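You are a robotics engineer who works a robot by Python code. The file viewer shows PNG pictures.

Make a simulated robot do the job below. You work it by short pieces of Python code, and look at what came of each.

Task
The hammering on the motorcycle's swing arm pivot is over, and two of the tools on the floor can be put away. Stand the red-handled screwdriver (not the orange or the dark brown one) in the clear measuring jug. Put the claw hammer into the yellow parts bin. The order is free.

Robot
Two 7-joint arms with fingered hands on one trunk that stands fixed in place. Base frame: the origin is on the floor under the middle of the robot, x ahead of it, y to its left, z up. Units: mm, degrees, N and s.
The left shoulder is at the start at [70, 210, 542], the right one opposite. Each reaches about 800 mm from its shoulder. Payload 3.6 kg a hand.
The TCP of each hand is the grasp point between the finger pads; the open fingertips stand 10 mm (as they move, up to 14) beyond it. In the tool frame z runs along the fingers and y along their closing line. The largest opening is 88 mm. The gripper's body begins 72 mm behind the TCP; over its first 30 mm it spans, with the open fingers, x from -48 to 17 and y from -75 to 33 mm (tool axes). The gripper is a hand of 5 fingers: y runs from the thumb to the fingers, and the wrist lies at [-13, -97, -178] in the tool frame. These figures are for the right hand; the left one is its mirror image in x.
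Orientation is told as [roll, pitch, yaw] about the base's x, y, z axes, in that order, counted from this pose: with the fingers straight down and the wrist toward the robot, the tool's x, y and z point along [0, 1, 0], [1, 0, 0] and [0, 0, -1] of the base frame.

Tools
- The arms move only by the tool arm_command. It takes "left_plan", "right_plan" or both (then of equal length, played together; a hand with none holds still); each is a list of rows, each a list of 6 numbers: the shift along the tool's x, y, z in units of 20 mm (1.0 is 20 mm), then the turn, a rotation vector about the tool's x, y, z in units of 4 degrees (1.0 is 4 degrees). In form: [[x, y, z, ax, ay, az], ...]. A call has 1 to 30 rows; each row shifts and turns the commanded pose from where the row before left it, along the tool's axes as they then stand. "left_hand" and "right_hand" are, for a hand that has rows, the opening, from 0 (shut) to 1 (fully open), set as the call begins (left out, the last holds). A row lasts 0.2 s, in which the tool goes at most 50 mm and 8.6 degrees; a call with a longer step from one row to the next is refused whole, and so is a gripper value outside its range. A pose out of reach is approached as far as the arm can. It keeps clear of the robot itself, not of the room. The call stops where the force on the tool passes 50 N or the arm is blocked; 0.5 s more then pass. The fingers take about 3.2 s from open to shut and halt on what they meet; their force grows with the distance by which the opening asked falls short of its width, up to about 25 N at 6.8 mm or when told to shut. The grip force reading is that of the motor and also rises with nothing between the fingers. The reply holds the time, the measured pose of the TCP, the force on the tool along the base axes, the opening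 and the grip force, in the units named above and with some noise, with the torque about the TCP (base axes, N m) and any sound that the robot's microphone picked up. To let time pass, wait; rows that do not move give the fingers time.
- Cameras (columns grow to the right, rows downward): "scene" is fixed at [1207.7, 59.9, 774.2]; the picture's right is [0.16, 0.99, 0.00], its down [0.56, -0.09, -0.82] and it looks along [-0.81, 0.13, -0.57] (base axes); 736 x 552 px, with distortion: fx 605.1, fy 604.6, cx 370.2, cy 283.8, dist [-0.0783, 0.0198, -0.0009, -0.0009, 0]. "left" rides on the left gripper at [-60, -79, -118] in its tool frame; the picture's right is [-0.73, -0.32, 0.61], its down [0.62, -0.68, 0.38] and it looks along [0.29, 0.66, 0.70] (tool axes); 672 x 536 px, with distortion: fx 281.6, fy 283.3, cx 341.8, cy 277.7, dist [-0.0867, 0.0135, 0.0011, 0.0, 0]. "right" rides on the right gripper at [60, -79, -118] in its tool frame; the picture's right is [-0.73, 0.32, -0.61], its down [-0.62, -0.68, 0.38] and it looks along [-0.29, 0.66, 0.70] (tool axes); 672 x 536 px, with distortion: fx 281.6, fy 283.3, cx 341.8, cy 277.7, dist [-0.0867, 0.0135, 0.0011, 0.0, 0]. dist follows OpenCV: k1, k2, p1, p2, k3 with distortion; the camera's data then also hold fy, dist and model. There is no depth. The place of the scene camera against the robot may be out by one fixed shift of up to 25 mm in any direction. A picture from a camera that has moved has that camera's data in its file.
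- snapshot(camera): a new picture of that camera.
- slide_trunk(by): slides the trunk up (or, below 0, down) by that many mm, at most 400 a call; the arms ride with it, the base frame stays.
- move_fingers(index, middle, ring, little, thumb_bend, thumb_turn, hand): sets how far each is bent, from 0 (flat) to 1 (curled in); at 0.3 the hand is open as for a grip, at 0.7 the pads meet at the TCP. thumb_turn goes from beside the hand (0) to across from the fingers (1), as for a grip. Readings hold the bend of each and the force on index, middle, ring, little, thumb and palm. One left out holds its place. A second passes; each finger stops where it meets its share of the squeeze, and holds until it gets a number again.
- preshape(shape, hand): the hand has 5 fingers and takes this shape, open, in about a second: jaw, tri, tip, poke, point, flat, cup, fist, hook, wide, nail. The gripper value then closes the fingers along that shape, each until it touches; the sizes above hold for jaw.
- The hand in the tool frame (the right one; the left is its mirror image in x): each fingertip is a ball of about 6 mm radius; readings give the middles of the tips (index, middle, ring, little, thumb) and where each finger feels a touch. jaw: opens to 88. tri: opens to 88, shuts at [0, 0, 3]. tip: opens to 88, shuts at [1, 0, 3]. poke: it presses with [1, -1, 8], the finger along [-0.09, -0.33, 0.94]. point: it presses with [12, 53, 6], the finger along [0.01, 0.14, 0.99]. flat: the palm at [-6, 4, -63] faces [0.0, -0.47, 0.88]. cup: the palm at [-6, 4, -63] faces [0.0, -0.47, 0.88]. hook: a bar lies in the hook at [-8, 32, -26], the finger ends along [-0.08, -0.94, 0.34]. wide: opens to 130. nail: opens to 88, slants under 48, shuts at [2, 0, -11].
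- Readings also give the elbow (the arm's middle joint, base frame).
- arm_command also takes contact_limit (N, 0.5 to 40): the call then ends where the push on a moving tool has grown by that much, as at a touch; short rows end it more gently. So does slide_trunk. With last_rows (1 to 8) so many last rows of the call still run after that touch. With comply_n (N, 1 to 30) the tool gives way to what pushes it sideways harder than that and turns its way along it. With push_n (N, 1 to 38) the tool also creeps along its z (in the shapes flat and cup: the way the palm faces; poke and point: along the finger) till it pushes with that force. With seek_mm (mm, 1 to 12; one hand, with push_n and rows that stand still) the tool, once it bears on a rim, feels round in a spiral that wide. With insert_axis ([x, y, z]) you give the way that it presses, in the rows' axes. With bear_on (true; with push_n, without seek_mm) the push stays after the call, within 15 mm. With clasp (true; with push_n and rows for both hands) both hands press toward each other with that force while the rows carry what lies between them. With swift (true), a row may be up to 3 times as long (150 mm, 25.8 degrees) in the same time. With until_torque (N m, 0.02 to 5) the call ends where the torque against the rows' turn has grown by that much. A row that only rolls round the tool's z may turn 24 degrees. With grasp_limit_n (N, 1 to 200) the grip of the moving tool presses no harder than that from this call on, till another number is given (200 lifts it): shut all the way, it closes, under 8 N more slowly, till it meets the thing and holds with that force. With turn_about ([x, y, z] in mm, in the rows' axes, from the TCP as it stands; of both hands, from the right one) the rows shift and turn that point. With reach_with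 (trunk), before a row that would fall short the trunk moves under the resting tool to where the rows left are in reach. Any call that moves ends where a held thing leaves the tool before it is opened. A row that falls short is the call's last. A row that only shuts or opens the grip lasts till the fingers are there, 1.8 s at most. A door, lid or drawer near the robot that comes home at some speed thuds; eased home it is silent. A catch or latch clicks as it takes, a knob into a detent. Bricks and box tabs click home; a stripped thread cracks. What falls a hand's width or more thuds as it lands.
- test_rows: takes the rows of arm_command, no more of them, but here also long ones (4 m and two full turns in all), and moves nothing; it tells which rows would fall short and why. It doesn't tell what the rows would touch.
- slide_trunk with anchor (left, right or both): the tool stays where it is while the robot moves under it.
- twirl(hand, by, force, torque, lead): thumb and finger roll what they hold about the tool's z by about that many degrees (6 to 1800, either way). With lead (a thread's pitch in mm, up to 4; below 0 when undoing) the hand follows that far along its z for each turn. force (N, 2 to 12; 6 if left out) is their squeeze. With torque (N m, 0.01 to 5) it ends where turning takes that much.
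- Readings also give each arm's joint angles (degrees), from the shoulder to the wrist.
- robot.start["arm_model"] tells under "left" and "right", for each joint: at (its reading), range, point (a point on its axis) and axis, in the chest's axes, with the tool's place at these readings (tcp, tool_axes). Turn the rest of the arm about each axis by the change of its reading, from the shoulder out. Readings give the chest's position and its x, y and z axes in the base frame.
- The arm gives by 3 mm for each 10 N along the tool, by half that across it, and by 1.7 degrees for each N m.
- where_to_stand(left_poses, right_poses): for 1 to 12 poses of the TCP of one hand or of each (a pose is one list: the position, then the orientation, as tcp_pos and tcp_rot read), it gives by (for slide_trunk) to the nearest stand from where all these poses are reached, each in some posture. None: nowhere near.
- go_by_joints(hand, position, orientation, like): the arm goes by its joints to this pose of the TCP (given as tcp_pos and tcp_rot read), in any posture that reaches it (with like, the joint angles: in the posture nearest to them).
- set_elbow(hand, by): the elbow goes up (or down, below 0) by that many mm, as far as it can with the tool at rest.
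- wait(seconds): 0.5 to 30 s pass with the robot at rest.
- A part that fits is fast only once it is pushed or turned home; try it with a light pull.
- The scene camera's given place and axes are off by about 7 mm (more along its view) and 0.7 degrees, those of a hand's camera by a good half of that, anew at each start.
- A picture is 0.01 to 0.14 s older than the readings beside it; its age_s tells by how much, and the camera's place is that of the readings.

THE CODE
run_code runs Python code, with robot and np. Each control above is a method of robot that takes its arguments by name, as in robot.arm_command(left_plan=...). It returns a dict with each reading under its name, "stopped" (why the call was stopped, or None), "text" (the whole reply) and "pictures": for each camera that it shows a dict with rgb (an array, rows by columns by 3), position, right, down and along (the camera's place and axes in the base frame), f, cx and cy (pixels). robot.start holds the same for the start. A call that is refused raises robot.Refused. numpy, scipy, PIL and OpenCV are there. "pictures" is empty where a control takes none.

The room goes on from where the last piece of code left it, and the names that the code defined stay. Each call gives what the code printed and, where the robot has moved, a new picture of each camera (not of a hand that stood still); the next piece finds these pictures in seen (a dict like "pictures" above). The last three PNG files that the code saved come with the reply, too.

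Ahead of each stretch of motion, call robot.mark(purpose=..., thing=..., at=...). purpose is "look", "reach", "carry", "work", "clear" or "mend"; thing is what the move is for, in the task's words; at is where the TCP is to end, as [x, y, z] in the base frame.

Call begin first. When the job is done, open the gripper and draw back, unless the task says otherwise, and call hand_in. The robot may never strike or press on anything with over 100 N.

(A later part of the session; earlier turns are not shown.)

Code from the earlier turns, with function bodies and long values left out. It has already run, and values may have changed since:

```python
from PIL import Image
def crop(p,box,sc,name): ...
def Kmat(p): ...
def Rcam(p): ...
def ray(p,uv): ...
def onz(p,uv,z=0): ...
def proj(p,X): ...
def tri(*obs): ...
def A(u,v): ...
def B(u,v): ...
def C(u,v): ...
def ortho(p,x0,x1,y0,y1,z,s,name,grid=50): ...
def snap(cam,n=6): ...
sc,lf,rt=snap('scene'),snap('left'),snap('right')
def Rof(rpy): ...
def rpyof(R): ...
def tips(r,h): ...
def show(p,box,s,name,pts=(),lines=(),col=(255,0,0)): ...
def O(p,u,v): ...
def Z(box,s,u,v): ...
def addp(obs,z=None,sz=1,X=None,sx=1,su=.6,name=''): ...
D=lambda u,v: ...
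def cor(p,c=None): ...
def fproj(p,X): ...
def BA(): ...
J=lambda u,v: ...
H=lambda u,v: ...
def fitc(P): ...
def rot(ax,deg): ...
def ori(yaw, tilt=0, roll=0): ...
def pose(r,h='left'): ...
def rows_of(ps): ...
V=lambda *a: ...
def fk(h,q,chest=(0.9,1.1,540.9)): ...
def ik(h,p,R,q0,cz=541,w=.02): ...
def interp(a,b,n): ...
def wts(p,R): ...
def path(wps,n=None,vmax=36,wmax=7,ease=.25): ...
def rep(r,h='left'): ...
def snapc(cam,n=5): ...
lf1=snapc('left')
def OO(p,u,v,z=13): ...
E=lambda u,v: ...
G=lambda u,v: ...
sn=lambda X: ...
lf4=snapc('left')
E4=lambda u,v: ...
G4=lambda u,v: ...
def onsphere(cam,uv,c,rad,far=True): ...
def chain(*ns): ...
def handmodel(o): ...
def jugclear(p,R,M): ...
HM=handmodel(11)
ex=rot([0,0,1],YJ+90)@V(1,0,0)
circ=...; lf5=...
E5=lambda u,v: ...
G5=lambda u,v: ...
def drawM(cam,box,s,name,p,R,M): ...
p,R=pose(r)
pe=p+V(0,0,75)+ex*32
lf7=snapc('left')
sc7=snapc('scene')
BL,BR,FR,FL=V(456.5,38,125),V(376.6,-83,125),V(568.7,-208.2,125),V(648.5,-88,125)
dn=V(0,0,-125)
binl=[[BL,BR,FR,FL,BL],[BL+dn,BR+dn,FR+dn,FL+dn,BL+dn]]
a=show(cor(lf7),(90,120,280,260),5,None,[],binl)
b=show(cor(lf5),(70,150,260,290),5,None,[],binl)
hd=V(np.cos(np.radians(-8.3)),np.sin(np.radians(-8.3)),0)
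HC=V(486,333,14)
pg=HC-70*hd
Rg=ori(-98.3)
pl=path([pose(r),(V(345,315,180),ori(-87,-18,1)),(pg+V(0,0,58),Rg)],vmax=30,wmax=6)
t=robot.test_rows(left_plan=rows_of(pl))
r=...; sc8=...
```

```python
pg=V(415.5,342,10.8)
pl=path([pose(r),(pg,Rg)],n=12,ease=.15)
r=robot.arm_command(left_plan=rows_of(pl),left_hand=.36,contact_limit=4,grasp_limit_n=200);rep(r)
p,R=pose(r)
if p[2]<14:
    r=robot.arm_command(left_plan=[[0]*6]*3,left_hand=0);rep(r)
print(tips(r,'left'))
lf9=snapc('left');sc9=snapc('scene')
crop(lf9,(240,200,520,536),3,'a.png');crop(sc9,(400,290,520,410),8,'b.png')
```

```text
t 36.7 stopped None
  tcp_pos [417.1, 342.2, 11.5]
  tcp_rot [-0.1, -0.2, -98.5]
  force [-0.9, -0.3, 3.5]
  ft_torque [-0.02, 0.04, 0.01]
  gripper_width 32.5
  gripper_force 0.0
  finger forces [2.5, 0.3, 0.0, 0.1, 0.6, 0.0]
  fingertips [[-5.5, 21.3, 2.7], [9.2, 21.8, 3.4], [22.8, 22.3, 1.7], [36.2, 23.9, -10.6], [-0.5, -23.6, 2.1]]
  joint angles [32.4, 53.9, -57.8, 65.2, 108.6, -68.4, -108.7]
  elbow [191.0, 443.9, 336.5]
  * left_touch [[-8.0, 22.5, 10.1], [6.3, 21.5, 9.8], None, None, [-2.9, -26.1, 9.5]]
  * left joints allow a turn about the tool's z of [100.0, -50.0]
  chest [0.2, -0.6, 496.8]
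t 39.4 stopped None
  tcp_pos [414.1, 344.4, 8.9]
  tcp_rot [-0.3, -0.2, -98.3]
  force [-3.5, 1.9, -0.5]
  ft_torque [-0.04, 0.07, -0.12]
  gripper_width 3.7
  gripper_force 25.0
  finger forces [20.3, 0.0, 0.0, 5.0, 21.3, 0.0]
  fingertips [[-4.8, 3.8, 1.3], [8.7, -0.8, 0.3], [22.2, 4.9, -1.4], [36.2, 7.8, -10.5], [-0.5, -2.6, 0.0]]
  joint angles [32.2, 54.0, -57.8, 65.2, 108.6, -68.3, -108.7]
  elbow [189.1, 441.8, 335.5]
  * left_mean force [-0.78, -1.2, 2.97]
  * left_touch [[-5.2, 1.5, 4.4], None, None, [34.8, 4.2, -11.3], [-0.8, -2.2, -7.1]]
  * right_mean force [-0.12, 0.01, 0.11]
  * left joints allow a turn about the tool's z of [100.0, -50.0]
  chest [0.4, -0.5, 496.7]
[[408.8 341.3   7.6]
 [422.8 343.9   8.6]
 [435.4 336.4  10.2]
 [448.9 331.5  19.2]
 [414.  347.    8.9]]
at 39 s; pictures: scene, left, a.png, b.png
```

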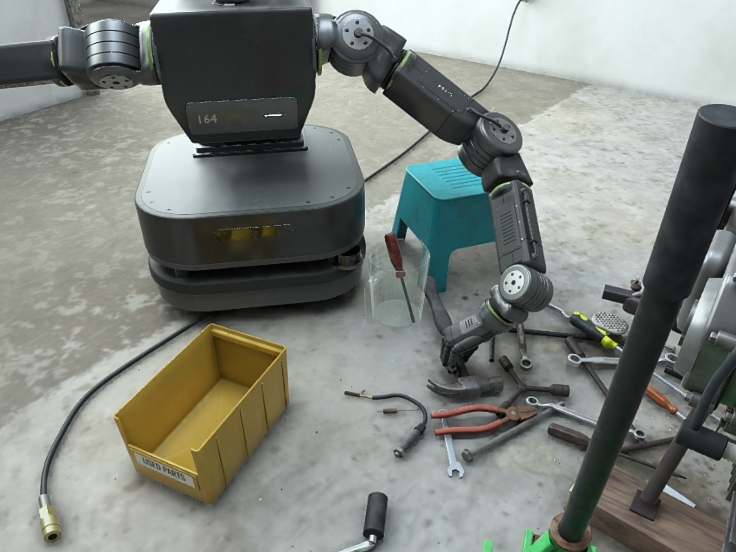

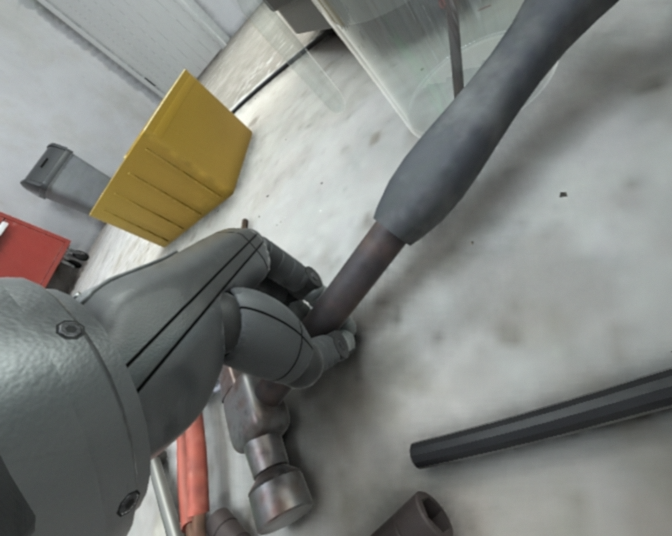

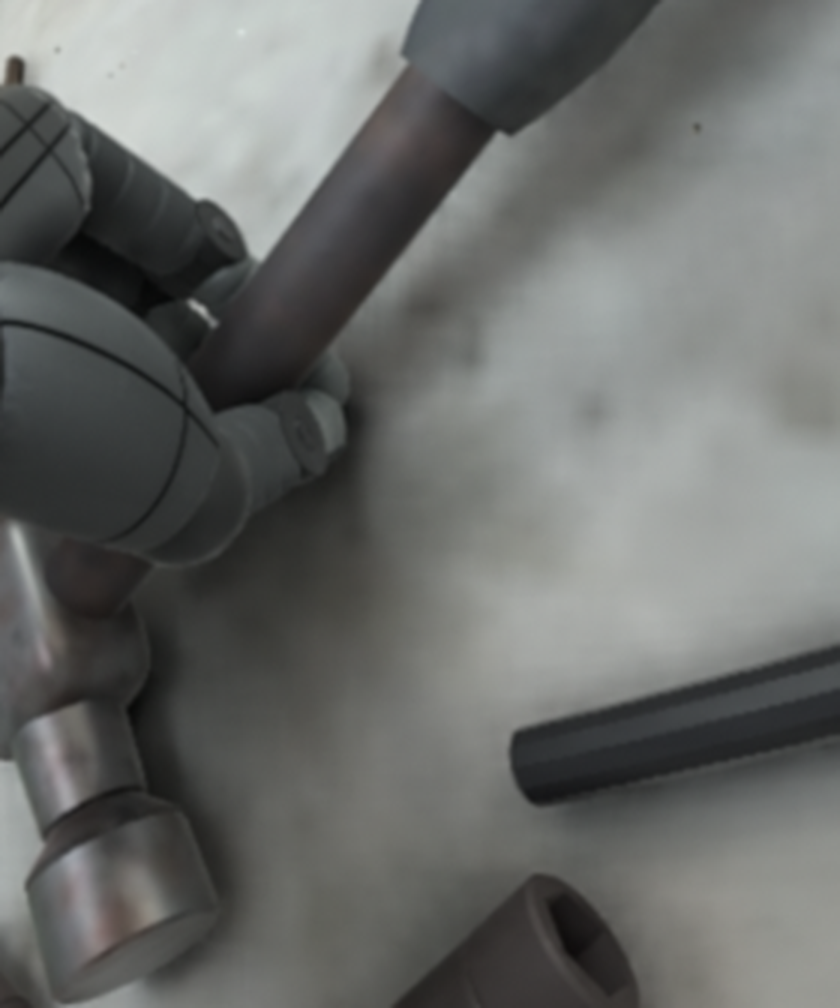

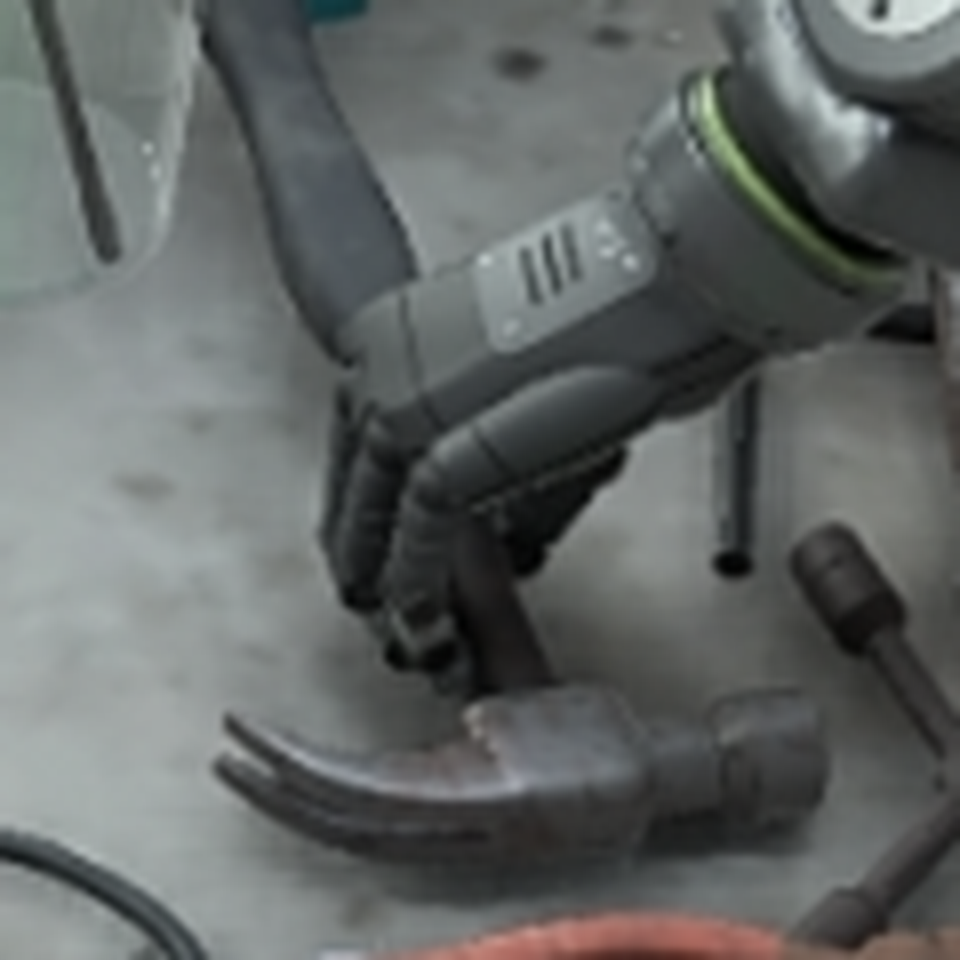

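```python
a=show(sc8,(355,225,465,345),6,None);b=show(sc9,(355,225,465,345),6,None)
Image.fromarray(np.hstack([a,b])).save('a.png')
L9,S9=cor(lf9),cor(sc9);p,R=pose(r)
E9=lambda u,v:Z((240,200),3,u,v);G9=lambda u,v:Z((400,290),8,u,v)
print('face',tri((L9,E9(140,958)),(S9,G9(815,762))))
print('gripend',tri((L9,E9(455,92)),(S9,G9(385,355))))
crop(lf9,(0,0,672,536),2,'b.png')
print(r['text'])
```

```text
face (array([485.2, 402. ,  11.7]), [2.2, 2.2])
gripend (array([354.8, 338.7,  32.2]), [2.9, 2.9])
t: 39.4
left_tcp_pos: [414.1, 344.4, 8.9]
left_tcp_rot: [-0.3, -0.2, -98.3]
left_force: [-3.5, 1.9, -0.5]
left_mean force: [-0.78, -1.2, 2.97]
left_ft_torque: [-0.04, 0.07, -0.12]
left_gripper_width: 3.7
left_gripper_force: 25.0
left_shape: jaw
left_bend: [0.71, 0.73, 0.71, 0.7, 0.68, 1.0]
left_finger forces: [20.3, 0.0, 0.0, 5.0, 21.3, 0.0]
left_fingertips: [[-4.8, 3.8, 1.3], [8.7, -0.8, 0.3], [22.2, 4.9, -1.4], [36.2, 7.8, -10.5], [-0.5, -2.6, 0.0]]
left_touch: [[-5.2, 1.5, 4.4], -, -, [34.8, 4.2, -11.3], [-0.8, -2.2, -7.1]]
left_joint angles: [32.2, 54.0, -57.8, 65.2, 108.6, -68.3, -108.7]
left_elbow: [189.1, 441.8, 335.5]
right_tcp_pos: [419.0, -370.3, 402.7]
right_tcp_rot: [0.1, -0.4, 19.7]
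right_force: [0.4, -0.2, 0.7]
right_mean force: [-0.12, 0.01, 0.11]
right_ft_torque: [0.02, -0.02, -0.03]
right_gripper_width: 87.5
right_gripper_force: 0.1
right_shape: jaw
right_bend: [0.3, 0.3, 0.3, 0.3, 0.3, 0.97]
right_finger forces: [0.0, 0.0, 0.1, 0.0, 0.1, 0.1]
right_fingertips: [[5.3, 49.0, 1.6], [-8.7, 49.9, 3.0], [-23.7, 49.9, -0.2], [-35.7, 47.7, -15.8], [0.0, -49.3, 0.9]]
right_joint angles: [131.4, 96.0, -111.9, 122.0, -88.1, 71.4, -171.8]
right_elbow: [74.1, -518.8, 485.5]
left joints allow a turn about the tool's z of: [100.0, -50.0]
trunk travel left (down, up): [-32.0, 908.0]
chest position: [0.4, -0.5, 496.7]
chest axes: [[1.0, 0.0002, -0.0019], [-0.0002, 1.0, 0.0002], [0.0019, -0.0002, 1.0]]
at 39 s; pictures: a.png, b.png
```

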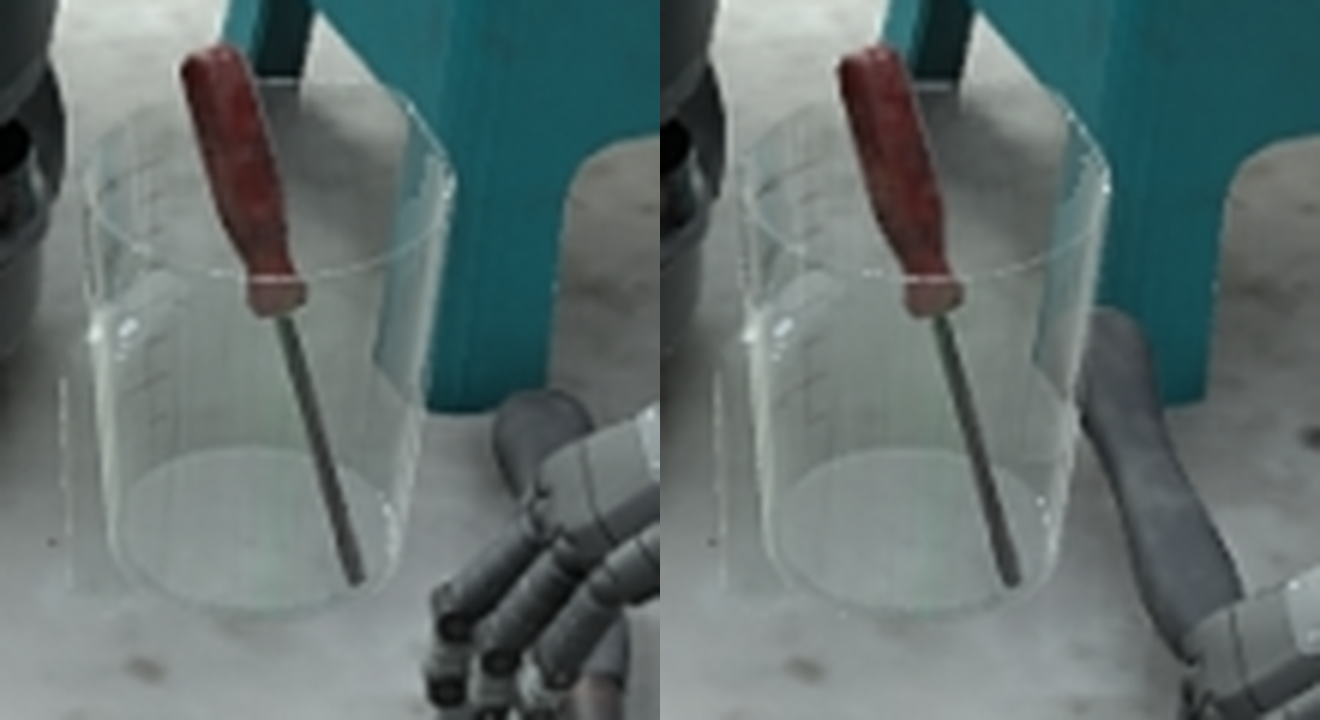

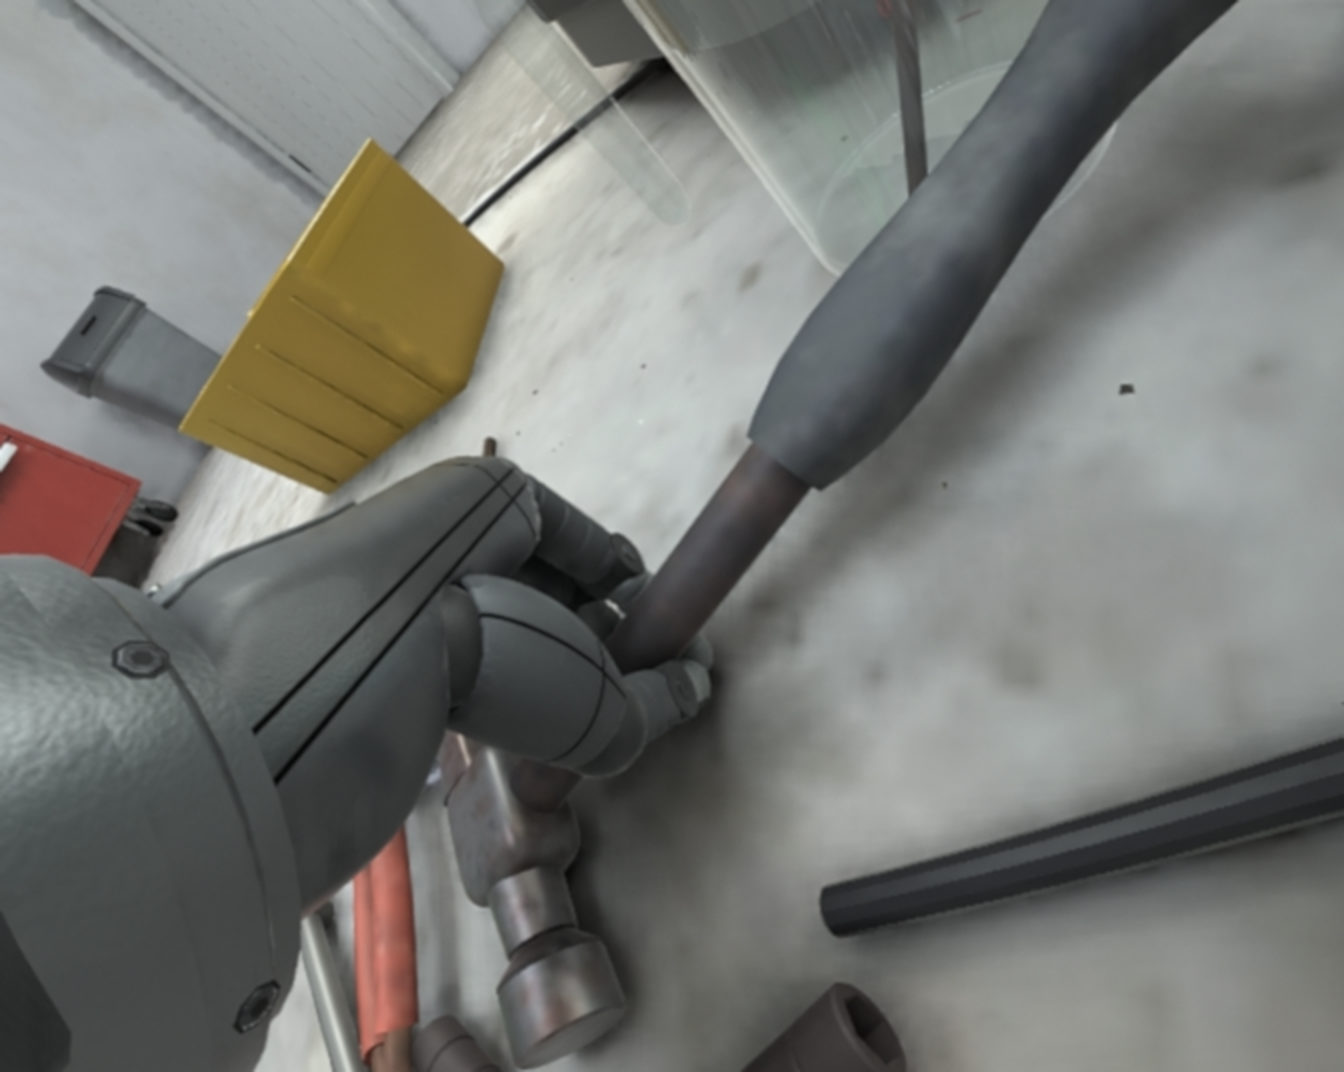

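```python
robot.mark(purpose='mend',thing='claw hammer',at=[433,343,15])
p,R=pose(r)
r=robot.arm_command(left_plan=rows_of([(p+V(0,0,z),R) for z in (0,1,2,3,3.5,4,4.5,5)]),left_hand=.45);rep(r)
if max(r['left_finger forces'])<2 and r['left_gripper_width']>30:
    p,R=pose(r)
    pl=path([(p,R),(p+V(3,0,22),R),(V(431,343,46),ori(-88))],n=6)
    r=robot.arm_command(left_plan=rows_of(pl))
    r=robot.preshape(shape='tri',hand='left');rep(r)
lf10=snapc('left');sc10=snapc('scene')
a=ortho(cor(lf10),290,530,260,420,14,4,None,grid=20);b=ortho(cor(sc10),290,530,260,420,14,4,None,grid=20)
Image.fromarray(np.hstack([a,b])).save('a.png')
show(cor(sc10),(355,220,540,410),5,'b.png',tips(r,'left'));
```

```text
t 41.2 stopped None
  tcp_pos [416.0, 343.4, 14.1]
  tcp_rot [0.0, -0.1, -98.1]
  force [0.1, 0.3, -0.2]
  ft_torque [-0.04, 0.0, 0.0]
  gripper_width 40.3
  gripper_force 0.0
  finger forces [0.0, 0.0, 0.1, 0.0, 0.0, 0.0]
  fingertips [[-5.4, 26.1, 3.4], [8.4, 26.6, 3.1], [23.2, 25.9, 0.1], [35.7, 27.0, -9.6], [-0.1, -26.7, 2.1]]
  joint angles [32.2, 54.7, -57.6, 66.6, 108.6, -68.1, -107.7]
  elbow [191.1, 448.8, 337.1]
  * left joints allow a turn about the tool's z of [100.0, -50.0]
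  chest [0.4, -0.5, 496.7]
t 43.8 stopped None
  tcp_pos [431.8, 342.2, 45.6]
  tcp_rot [-0.2, 0.1, -88.3]
  force [-0.4, 0.3, 0.2]
  ft_torque [0.01, 0.01, -0.01]
  gripper_width 82.4
  gripper_force 0.0
  finger forces [0.1, 0.0, 0.0, 0.0, 0.0, 0.0]
  fingertips [[-7.0, 48.9, 2.2], [7.0, 49.2, 3.8], [20.8, -6.3, -42.9], [30.6, -7.9, -48.0], [0.2, -49.1, 0.7]]
  joint angles [32.0, 58.8, -55.3, 73.5, 109.1, -63.9, -95.6]
  elbow [177.2, 458.4, 356.3]
  chest [0.4, -0.5, 496.7]
at 44 s; pictures: scene, left, a.png, b.png
```

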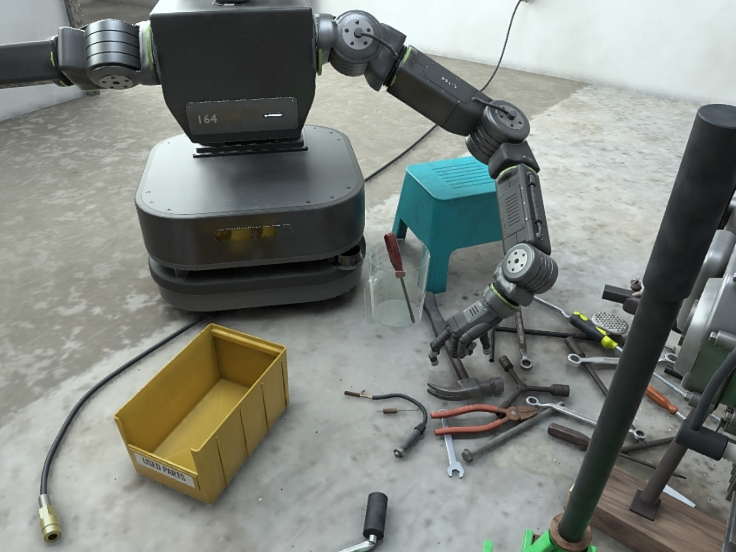

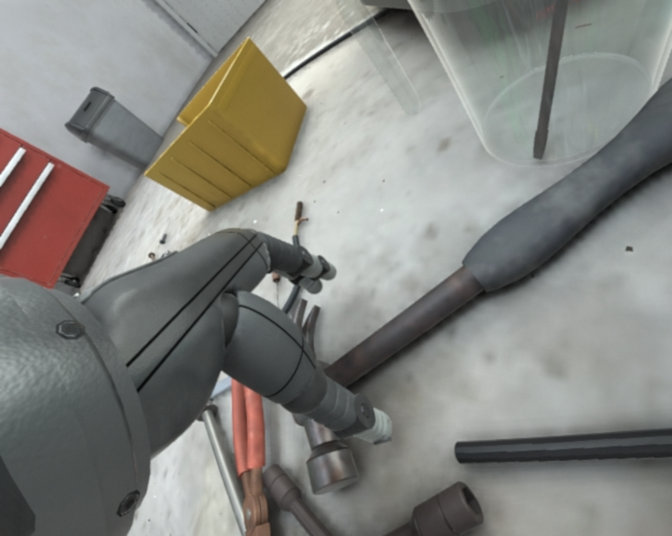

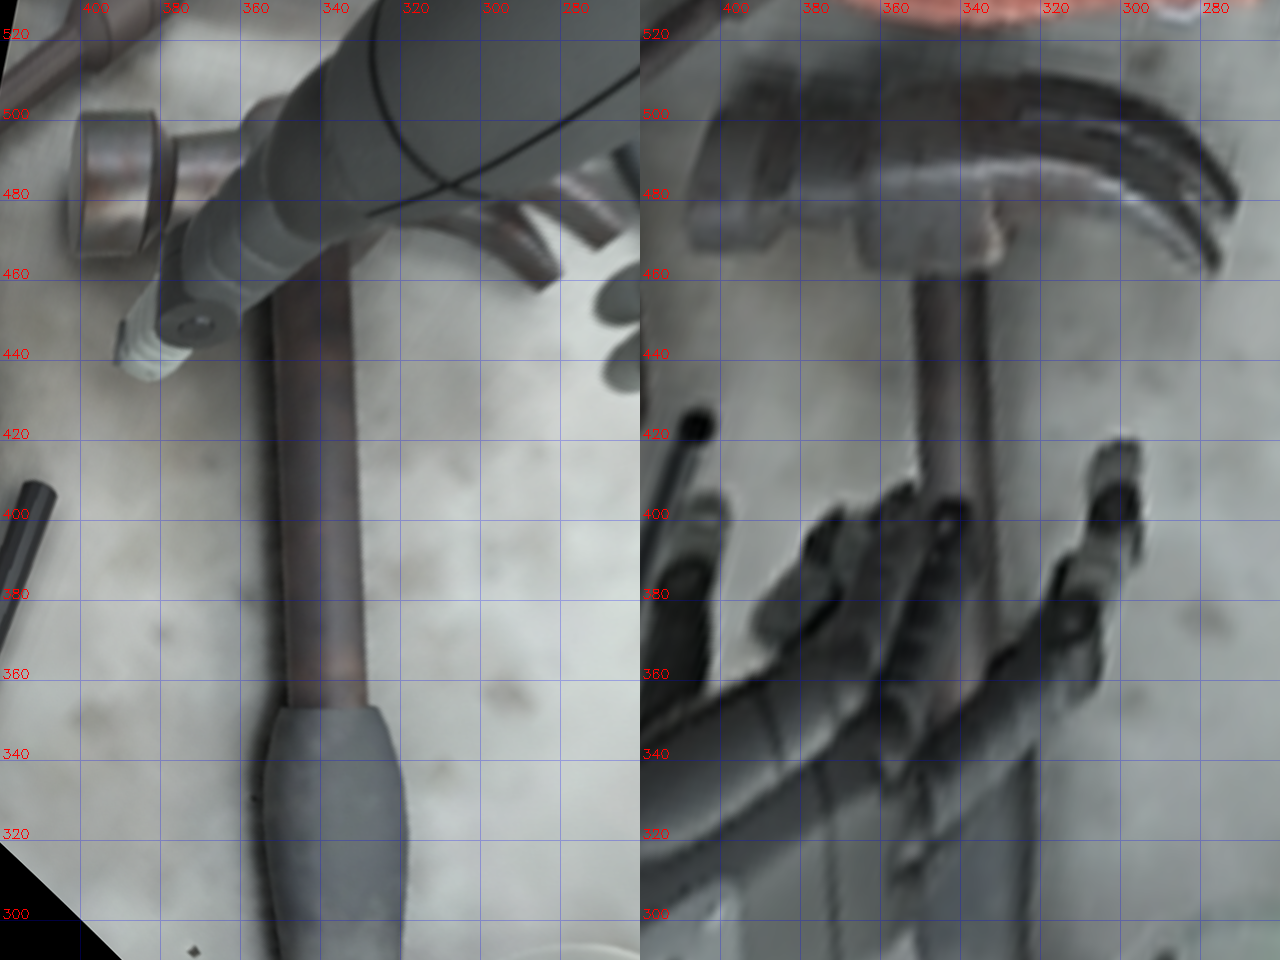

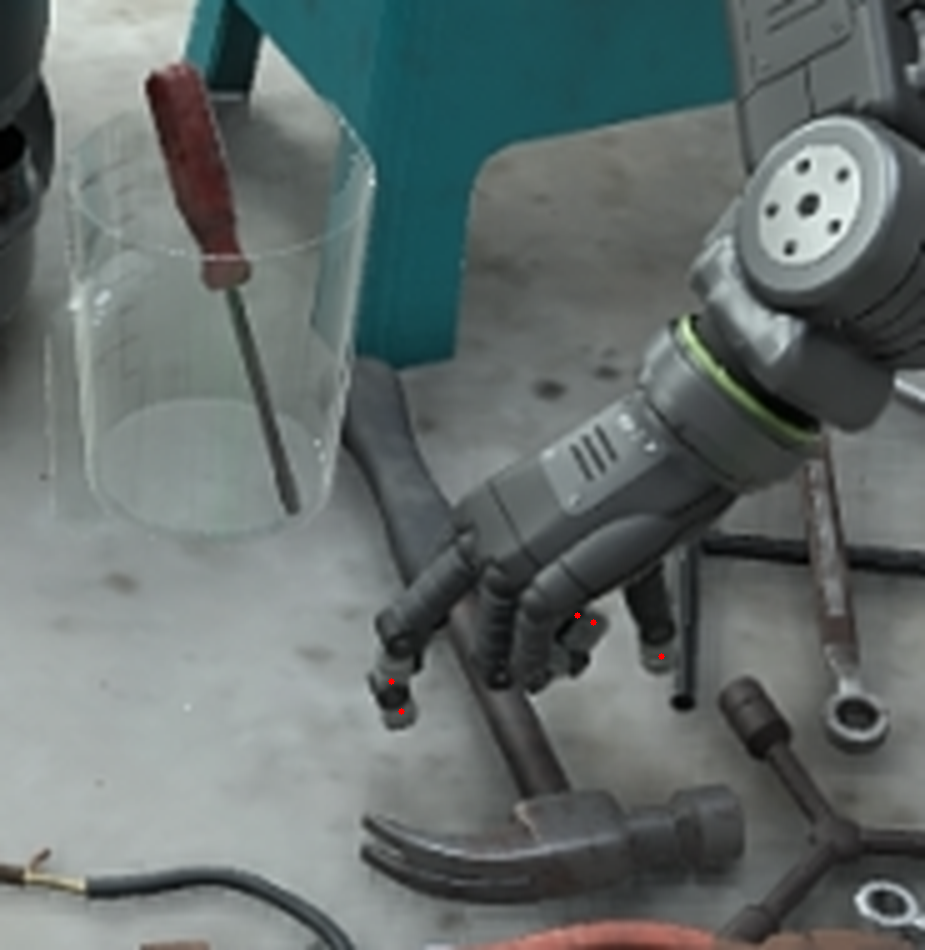

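```python
robot.mark(purpose='reach',thing='claw hammer',at=[433,342,16])
pg=V(433,342,16);Rg=ori(-88.7)
pl=path([pose(r),(pg,Rg)],n=9,ease=.3)
r=robot.arm_command(left_plan=rows_of(pl),left_hand=.36,contact_limit=4);rep(r)
if r['stopped'] is None:
    r=robot.arm_command(left_plan=[[0]*6]*2,left_hand=0);rep(r)
print(tips(r,'left'))
lf11=snapc('left');sc11=snapc('scene')
crop(lf11,(240,200,520,536),3,'a.png');crop(sc11,(400,290,520,410),8,'b.png')
```

```text
t 47.0 stopped None
  tcp_pos [431.9, 343.2, 16.6]
  tcp_rot [0.1, 0.1, -88.2]
  force [-0.1, 0.2, -0.3]
  ft_torque [0.04, 0.02, -0.01]
  gripper_width 29.6
  gripper_force 0.1
  finger forces [0.0, 0.0, 0.0, 0.1, 0.0, 0.0]
  fingertips [[-6.3, 22.3, 4.7], [7.1, 21.3, 2.7], [20.9, -5.9, -46.4], [30.5, -7.8, -50.6], [0.7, -21.5, 2.3]]
  joint angles [32.0, 55.4, -57.3, 67.5, 110.1, -62.3, -100.2]
  elbow [184.7, 453.1, 339.9]
  * left joints allow a turn about the tool's z of [100.0, -50.0]
  chest [0.4, -0.5, 496.6]
t 49.1 stopped None
  tcp_pos [433.3, 339.9, 19.0]
  tcp_rot [0.1, 0.0, -88.4]
  force [1.2, -0.3, 3.3]
  ft_torque [-0.02, 0.0, 0.17]
  gripper_width 7.4
  gripper_force 25.0
  finger forces [15.9, 9.8, 0.0, 0.0, 25.4, 0.0]
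  fingertips [[-13.2, 9.6, 2.9], [5.1, 9.4, 1.7], [20.9, -6.7, -51.4], [29.4, -6.7, -57.1], [-2.1, -13.5, 2.3]]
  joint angles [32.2, 55.3, -57.3, 67.3, 110.0, -62.6, -100.3]
  elbow [185.7, 449.0, 341.4]
  * left_mean force [0.68, -0.53, 1.41]
  * left_touch [[-13.5, 6.9, 3.8], [4.9, 6.8, 3.1], None, None, [-1.0, -10.1, 3.3]]
  * right_mean force [0.09, -0.05, 0.09]
  * left joints allow a turn about the tool's z of [100.0, -50.0]
  chest [0.2, -0.6, 496.6]
[[420.4 329.9  16.1]
 [438.7 330.6  17.3]
 [453.9 347.2  70.4]
 [462.4 347.4  76.2]
 [430.8 353.3  16.7]]
at 49 s; pictures: scene, left, a.png, b.png
```

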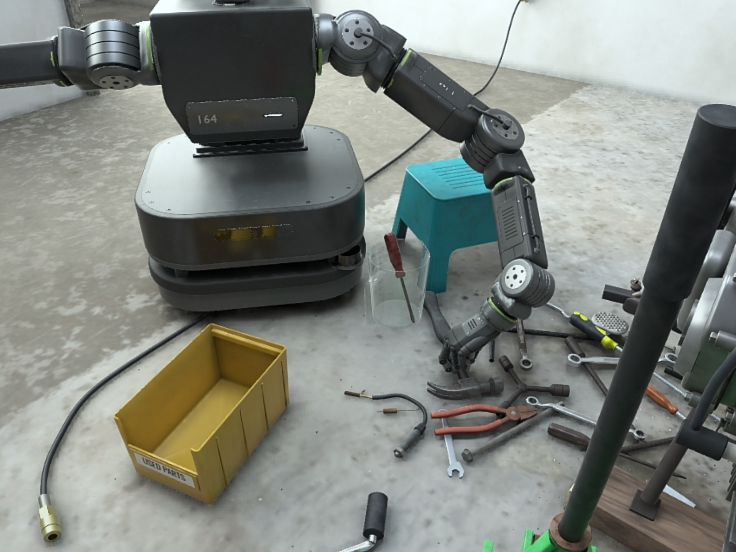

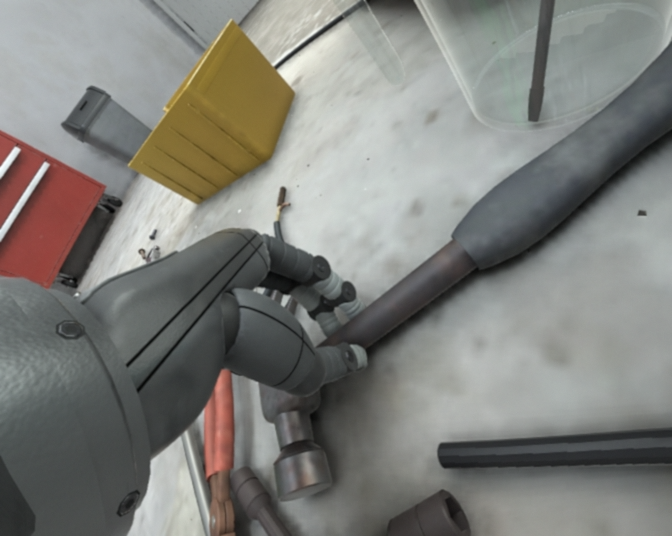

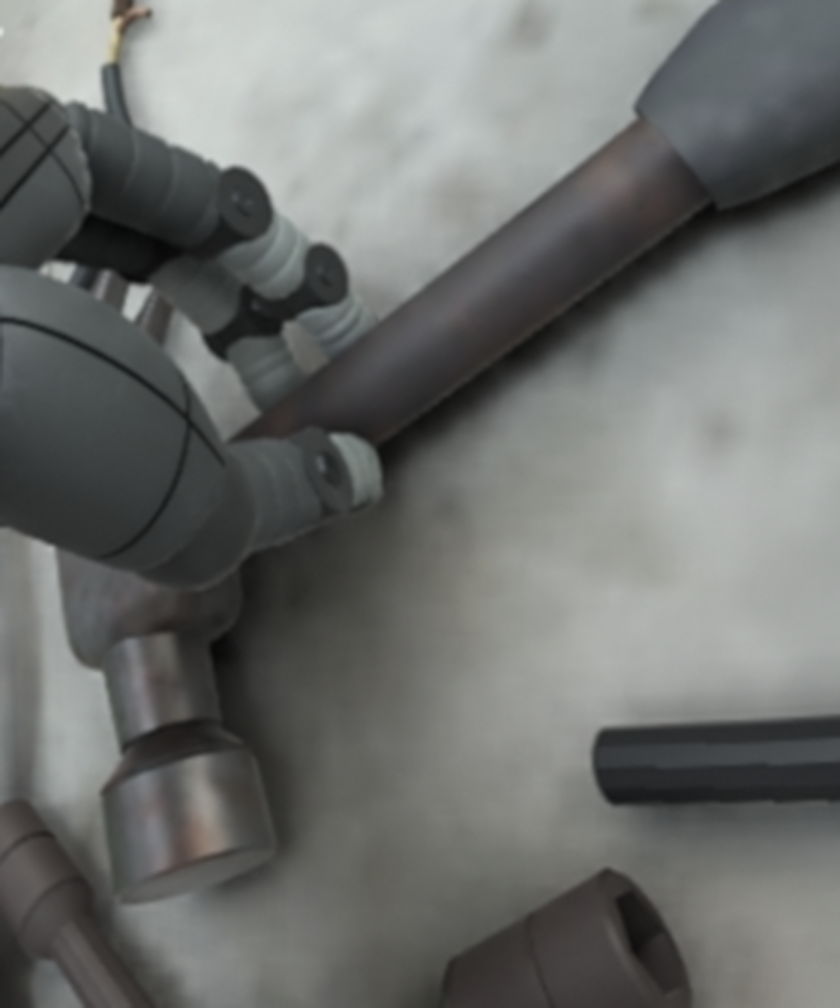

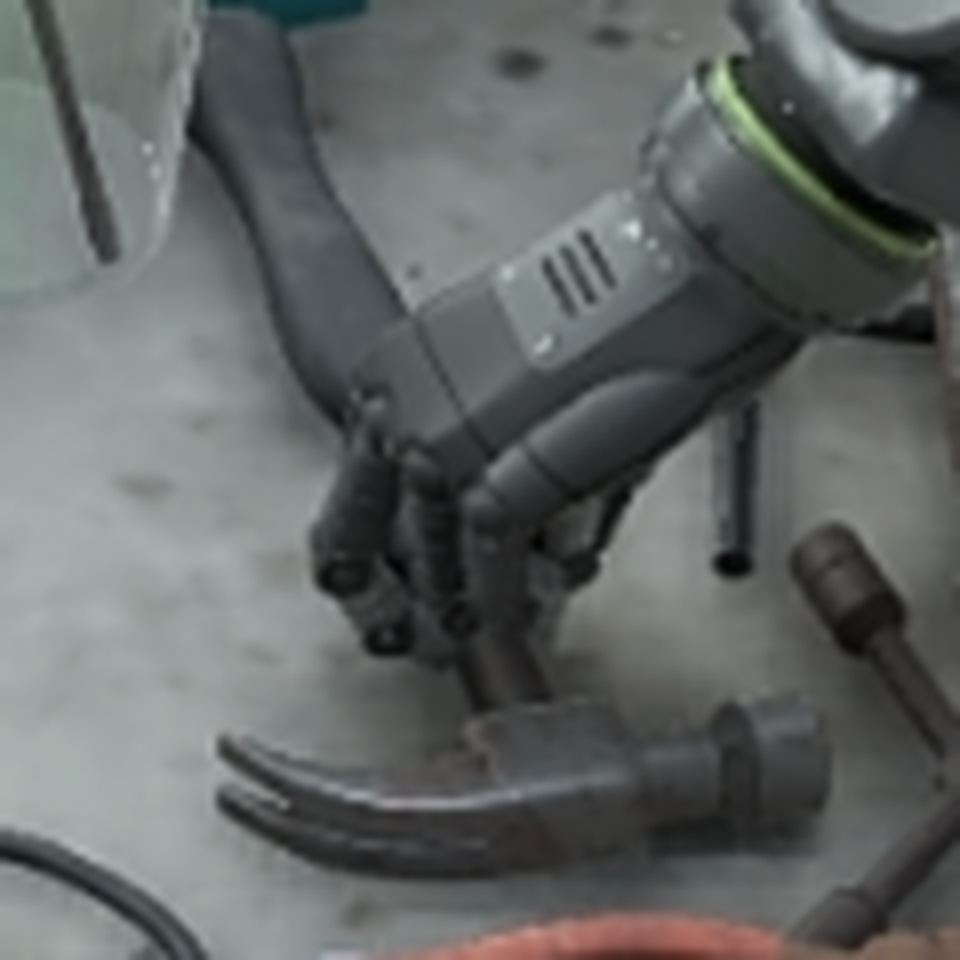

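```python
robot.mark(purpose='carry',thing='claw hammer',at=[490,-75,36])
p,R=pose(r)
r=robot.arm_command(left_plan=rows_of([(p+V(.3*z,.25*z,z),R) for z in (0,2,5,9,14,19,22)]));rep(r)
lf12=snapc('left');sc12=snapc('scene')
crop(lf12,(240,200,520,536),3,'a.png');crop(sc12,(380,250,520,410),6,'b.png')
```

```text
t 50.6 stopped stopped in row 6 (left hand): the held thing left the tool; the commanded pose is now the measured one
  tcp_pos [438.9, 348.6, 37.6]
  tcp_rot [0.1, 0.1, -88.6]
  force [-0.4, -0.5, 1.2]
  ft_torque [0.01, -0.02, 0.01]
  gripper_width 0.0
  gripper_force 8.6
  finger forces [0.0, 0.0, 0.1, 0.0, 0.0, 0.1]
  fingertips [[-8.3, 5.8, 3.9], [7.2, 3.5, 2.9], [20.2, -5.2, -46.7], [30.7, -7.4, -52.0], [-1.1, -3.9, 2.6]]
  joint angles [33.5, 56.9, -56.5, 69.0, 109.9, -64.6, -98.8]
  elbow [185.2, 451.0, 348.9]
  * left joints allow a turn about the tool's z of [100.0, -50.0]
  * stopped in row 6 (left hand) the held thing left the tool; the commanded pose is now the measured one
  chest [0.4, -0.5, 496.6]
at 51 s; pictures: scene, left, a.png, b.png
```

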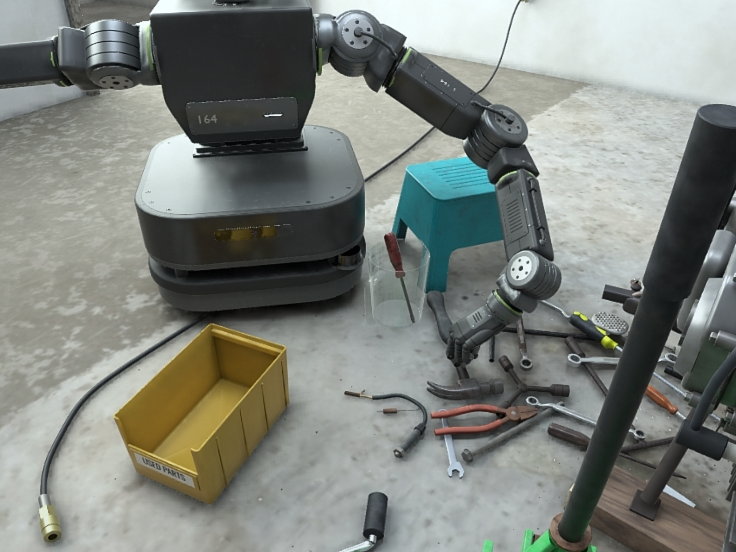

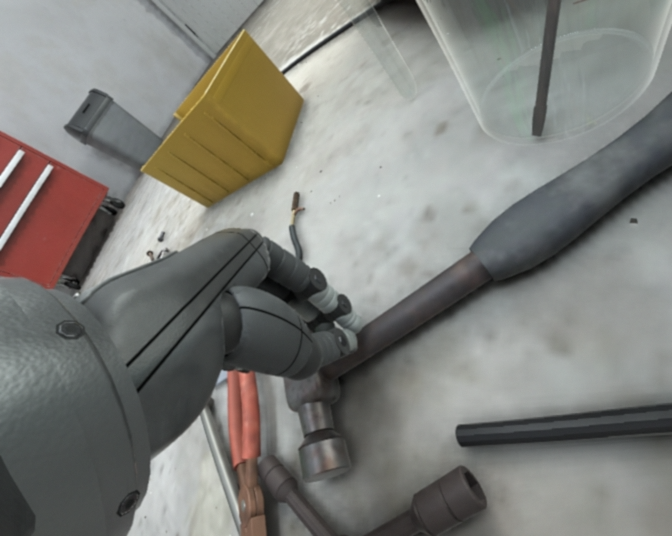

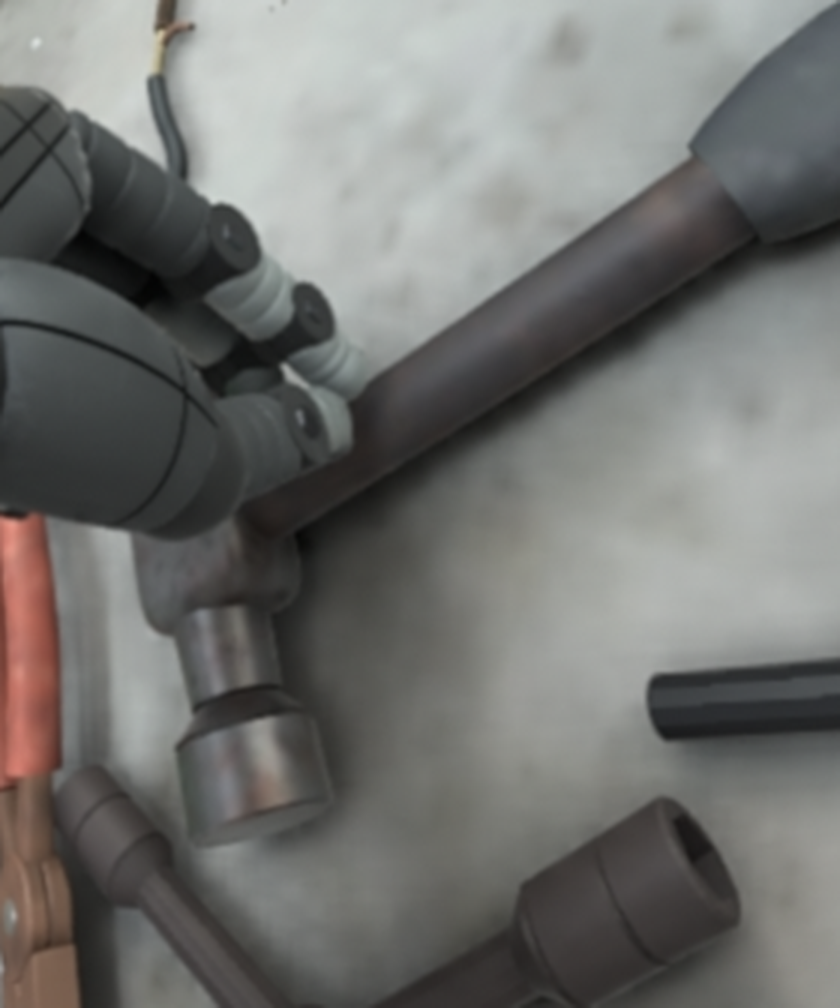

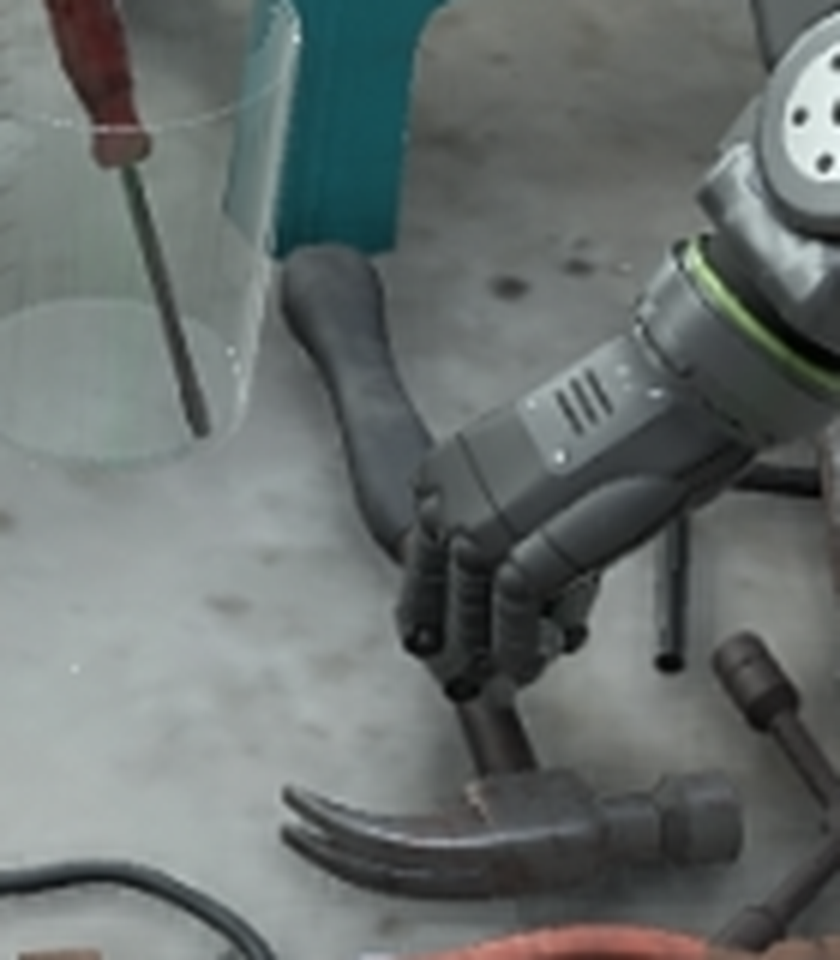

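```python
L11,L12=cor(lf11),cor(lf12)
def tang(cam,e1,e2,z):
    # two silhouette lines -> axis at height z and radius
    ns=[]
    for e in (e1,e2):
        o,a=ray(cam,E9(*e[0]));_,b=ray(cam,E9(*e[1]));n=np.cross(a,b);ns.append(n/np.linalg.norm(n))
    if ns[0]@ns[1]<0: ns[1]*=-1
    m=ns[0]+ns[1];m/=np.linalg.norm(m);out=[]
    for k in (0,1):
        X=onz(cam,E9(*((V(*e1[k])+V(*e2[k]))/2)),z);mh=V(m[0],m[1],0);X=X-mh*((X-o)@m)/(mh@m);out.append((X,round(float(abs((X-o)@ns[0])),2)))
    return out
for z in (12,14.5):
    print(z,'shaft11',tang(L11,[(300,385),(635,122)],[(400,432),(708,205)],z))
    print(z,'shaft12',tang(L12,[(380,372),(690,160)],[(400,470),(755,235)],z))
    print(z,'face11',tang(L11,[(103,800),(117,890)],[(255,762),(273,845)],z))
    print(z,'neck11',tang(L11,[(106,670),(121,750)],[(207,640),(219,720)],z))
print(L11['position'],L12['position'])
a=ortho(L12,290,530,260,420,14,4,None,grid=20);b=ortho(cor(sc12),290,530,260,420,14,4,None,grid=20)
Image.fromarray(np.hstack([a,b])).save('a.png')
crop(lf4,(440,0,672,170),5,'b.png')
crop(sc,(410,280,510,410),8,'c.png')
```

```text
12 shaft11 [(array([423.8, 341.9,  12. ]), 8.99), (array([352.5, 339.8,  12. ]), 8.93)]
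12 shaft12 [(array([432.9, 342.6,  12. ]), 9.39), (array([355.4, 344.6,  12. ]), 8.67)]
12 face11 [(array([483.3, 385.9,  12. ]), 13.9), (array([483.5, 399.9,  12. ]), 13.65)]
12 neck11 [(array([483.1, 363. ,  12. ]), 10.1), (array([483.6, 377.9,  12. ]), 9.32)]
14.5 shaft11 [(array([422.6, 343.4,  14.5]), 8.82), (array([352.6, 341.4,  14.5]), 8.75)]
14.5 shaft12 [(array([431.7, 344. ,  14.5]), 9.23), (array([355.6, 346. ,  14.5]), 8.52)]
14.5 face11 [(array([480.9, 386.6,  14.5]), 13.63), (array([481.1, 400.3,  14.5]), 13.38)]
14.5 neck11 [(array([480.7, 364.1,  14.5]), 9.9), (array([481.1, 378.7,  14.5]), 9.14)]
[360.6 419.3 138.9] [368.  424.1 158.1]
at 51 s; pictures: a.png, b.png, c.png
```

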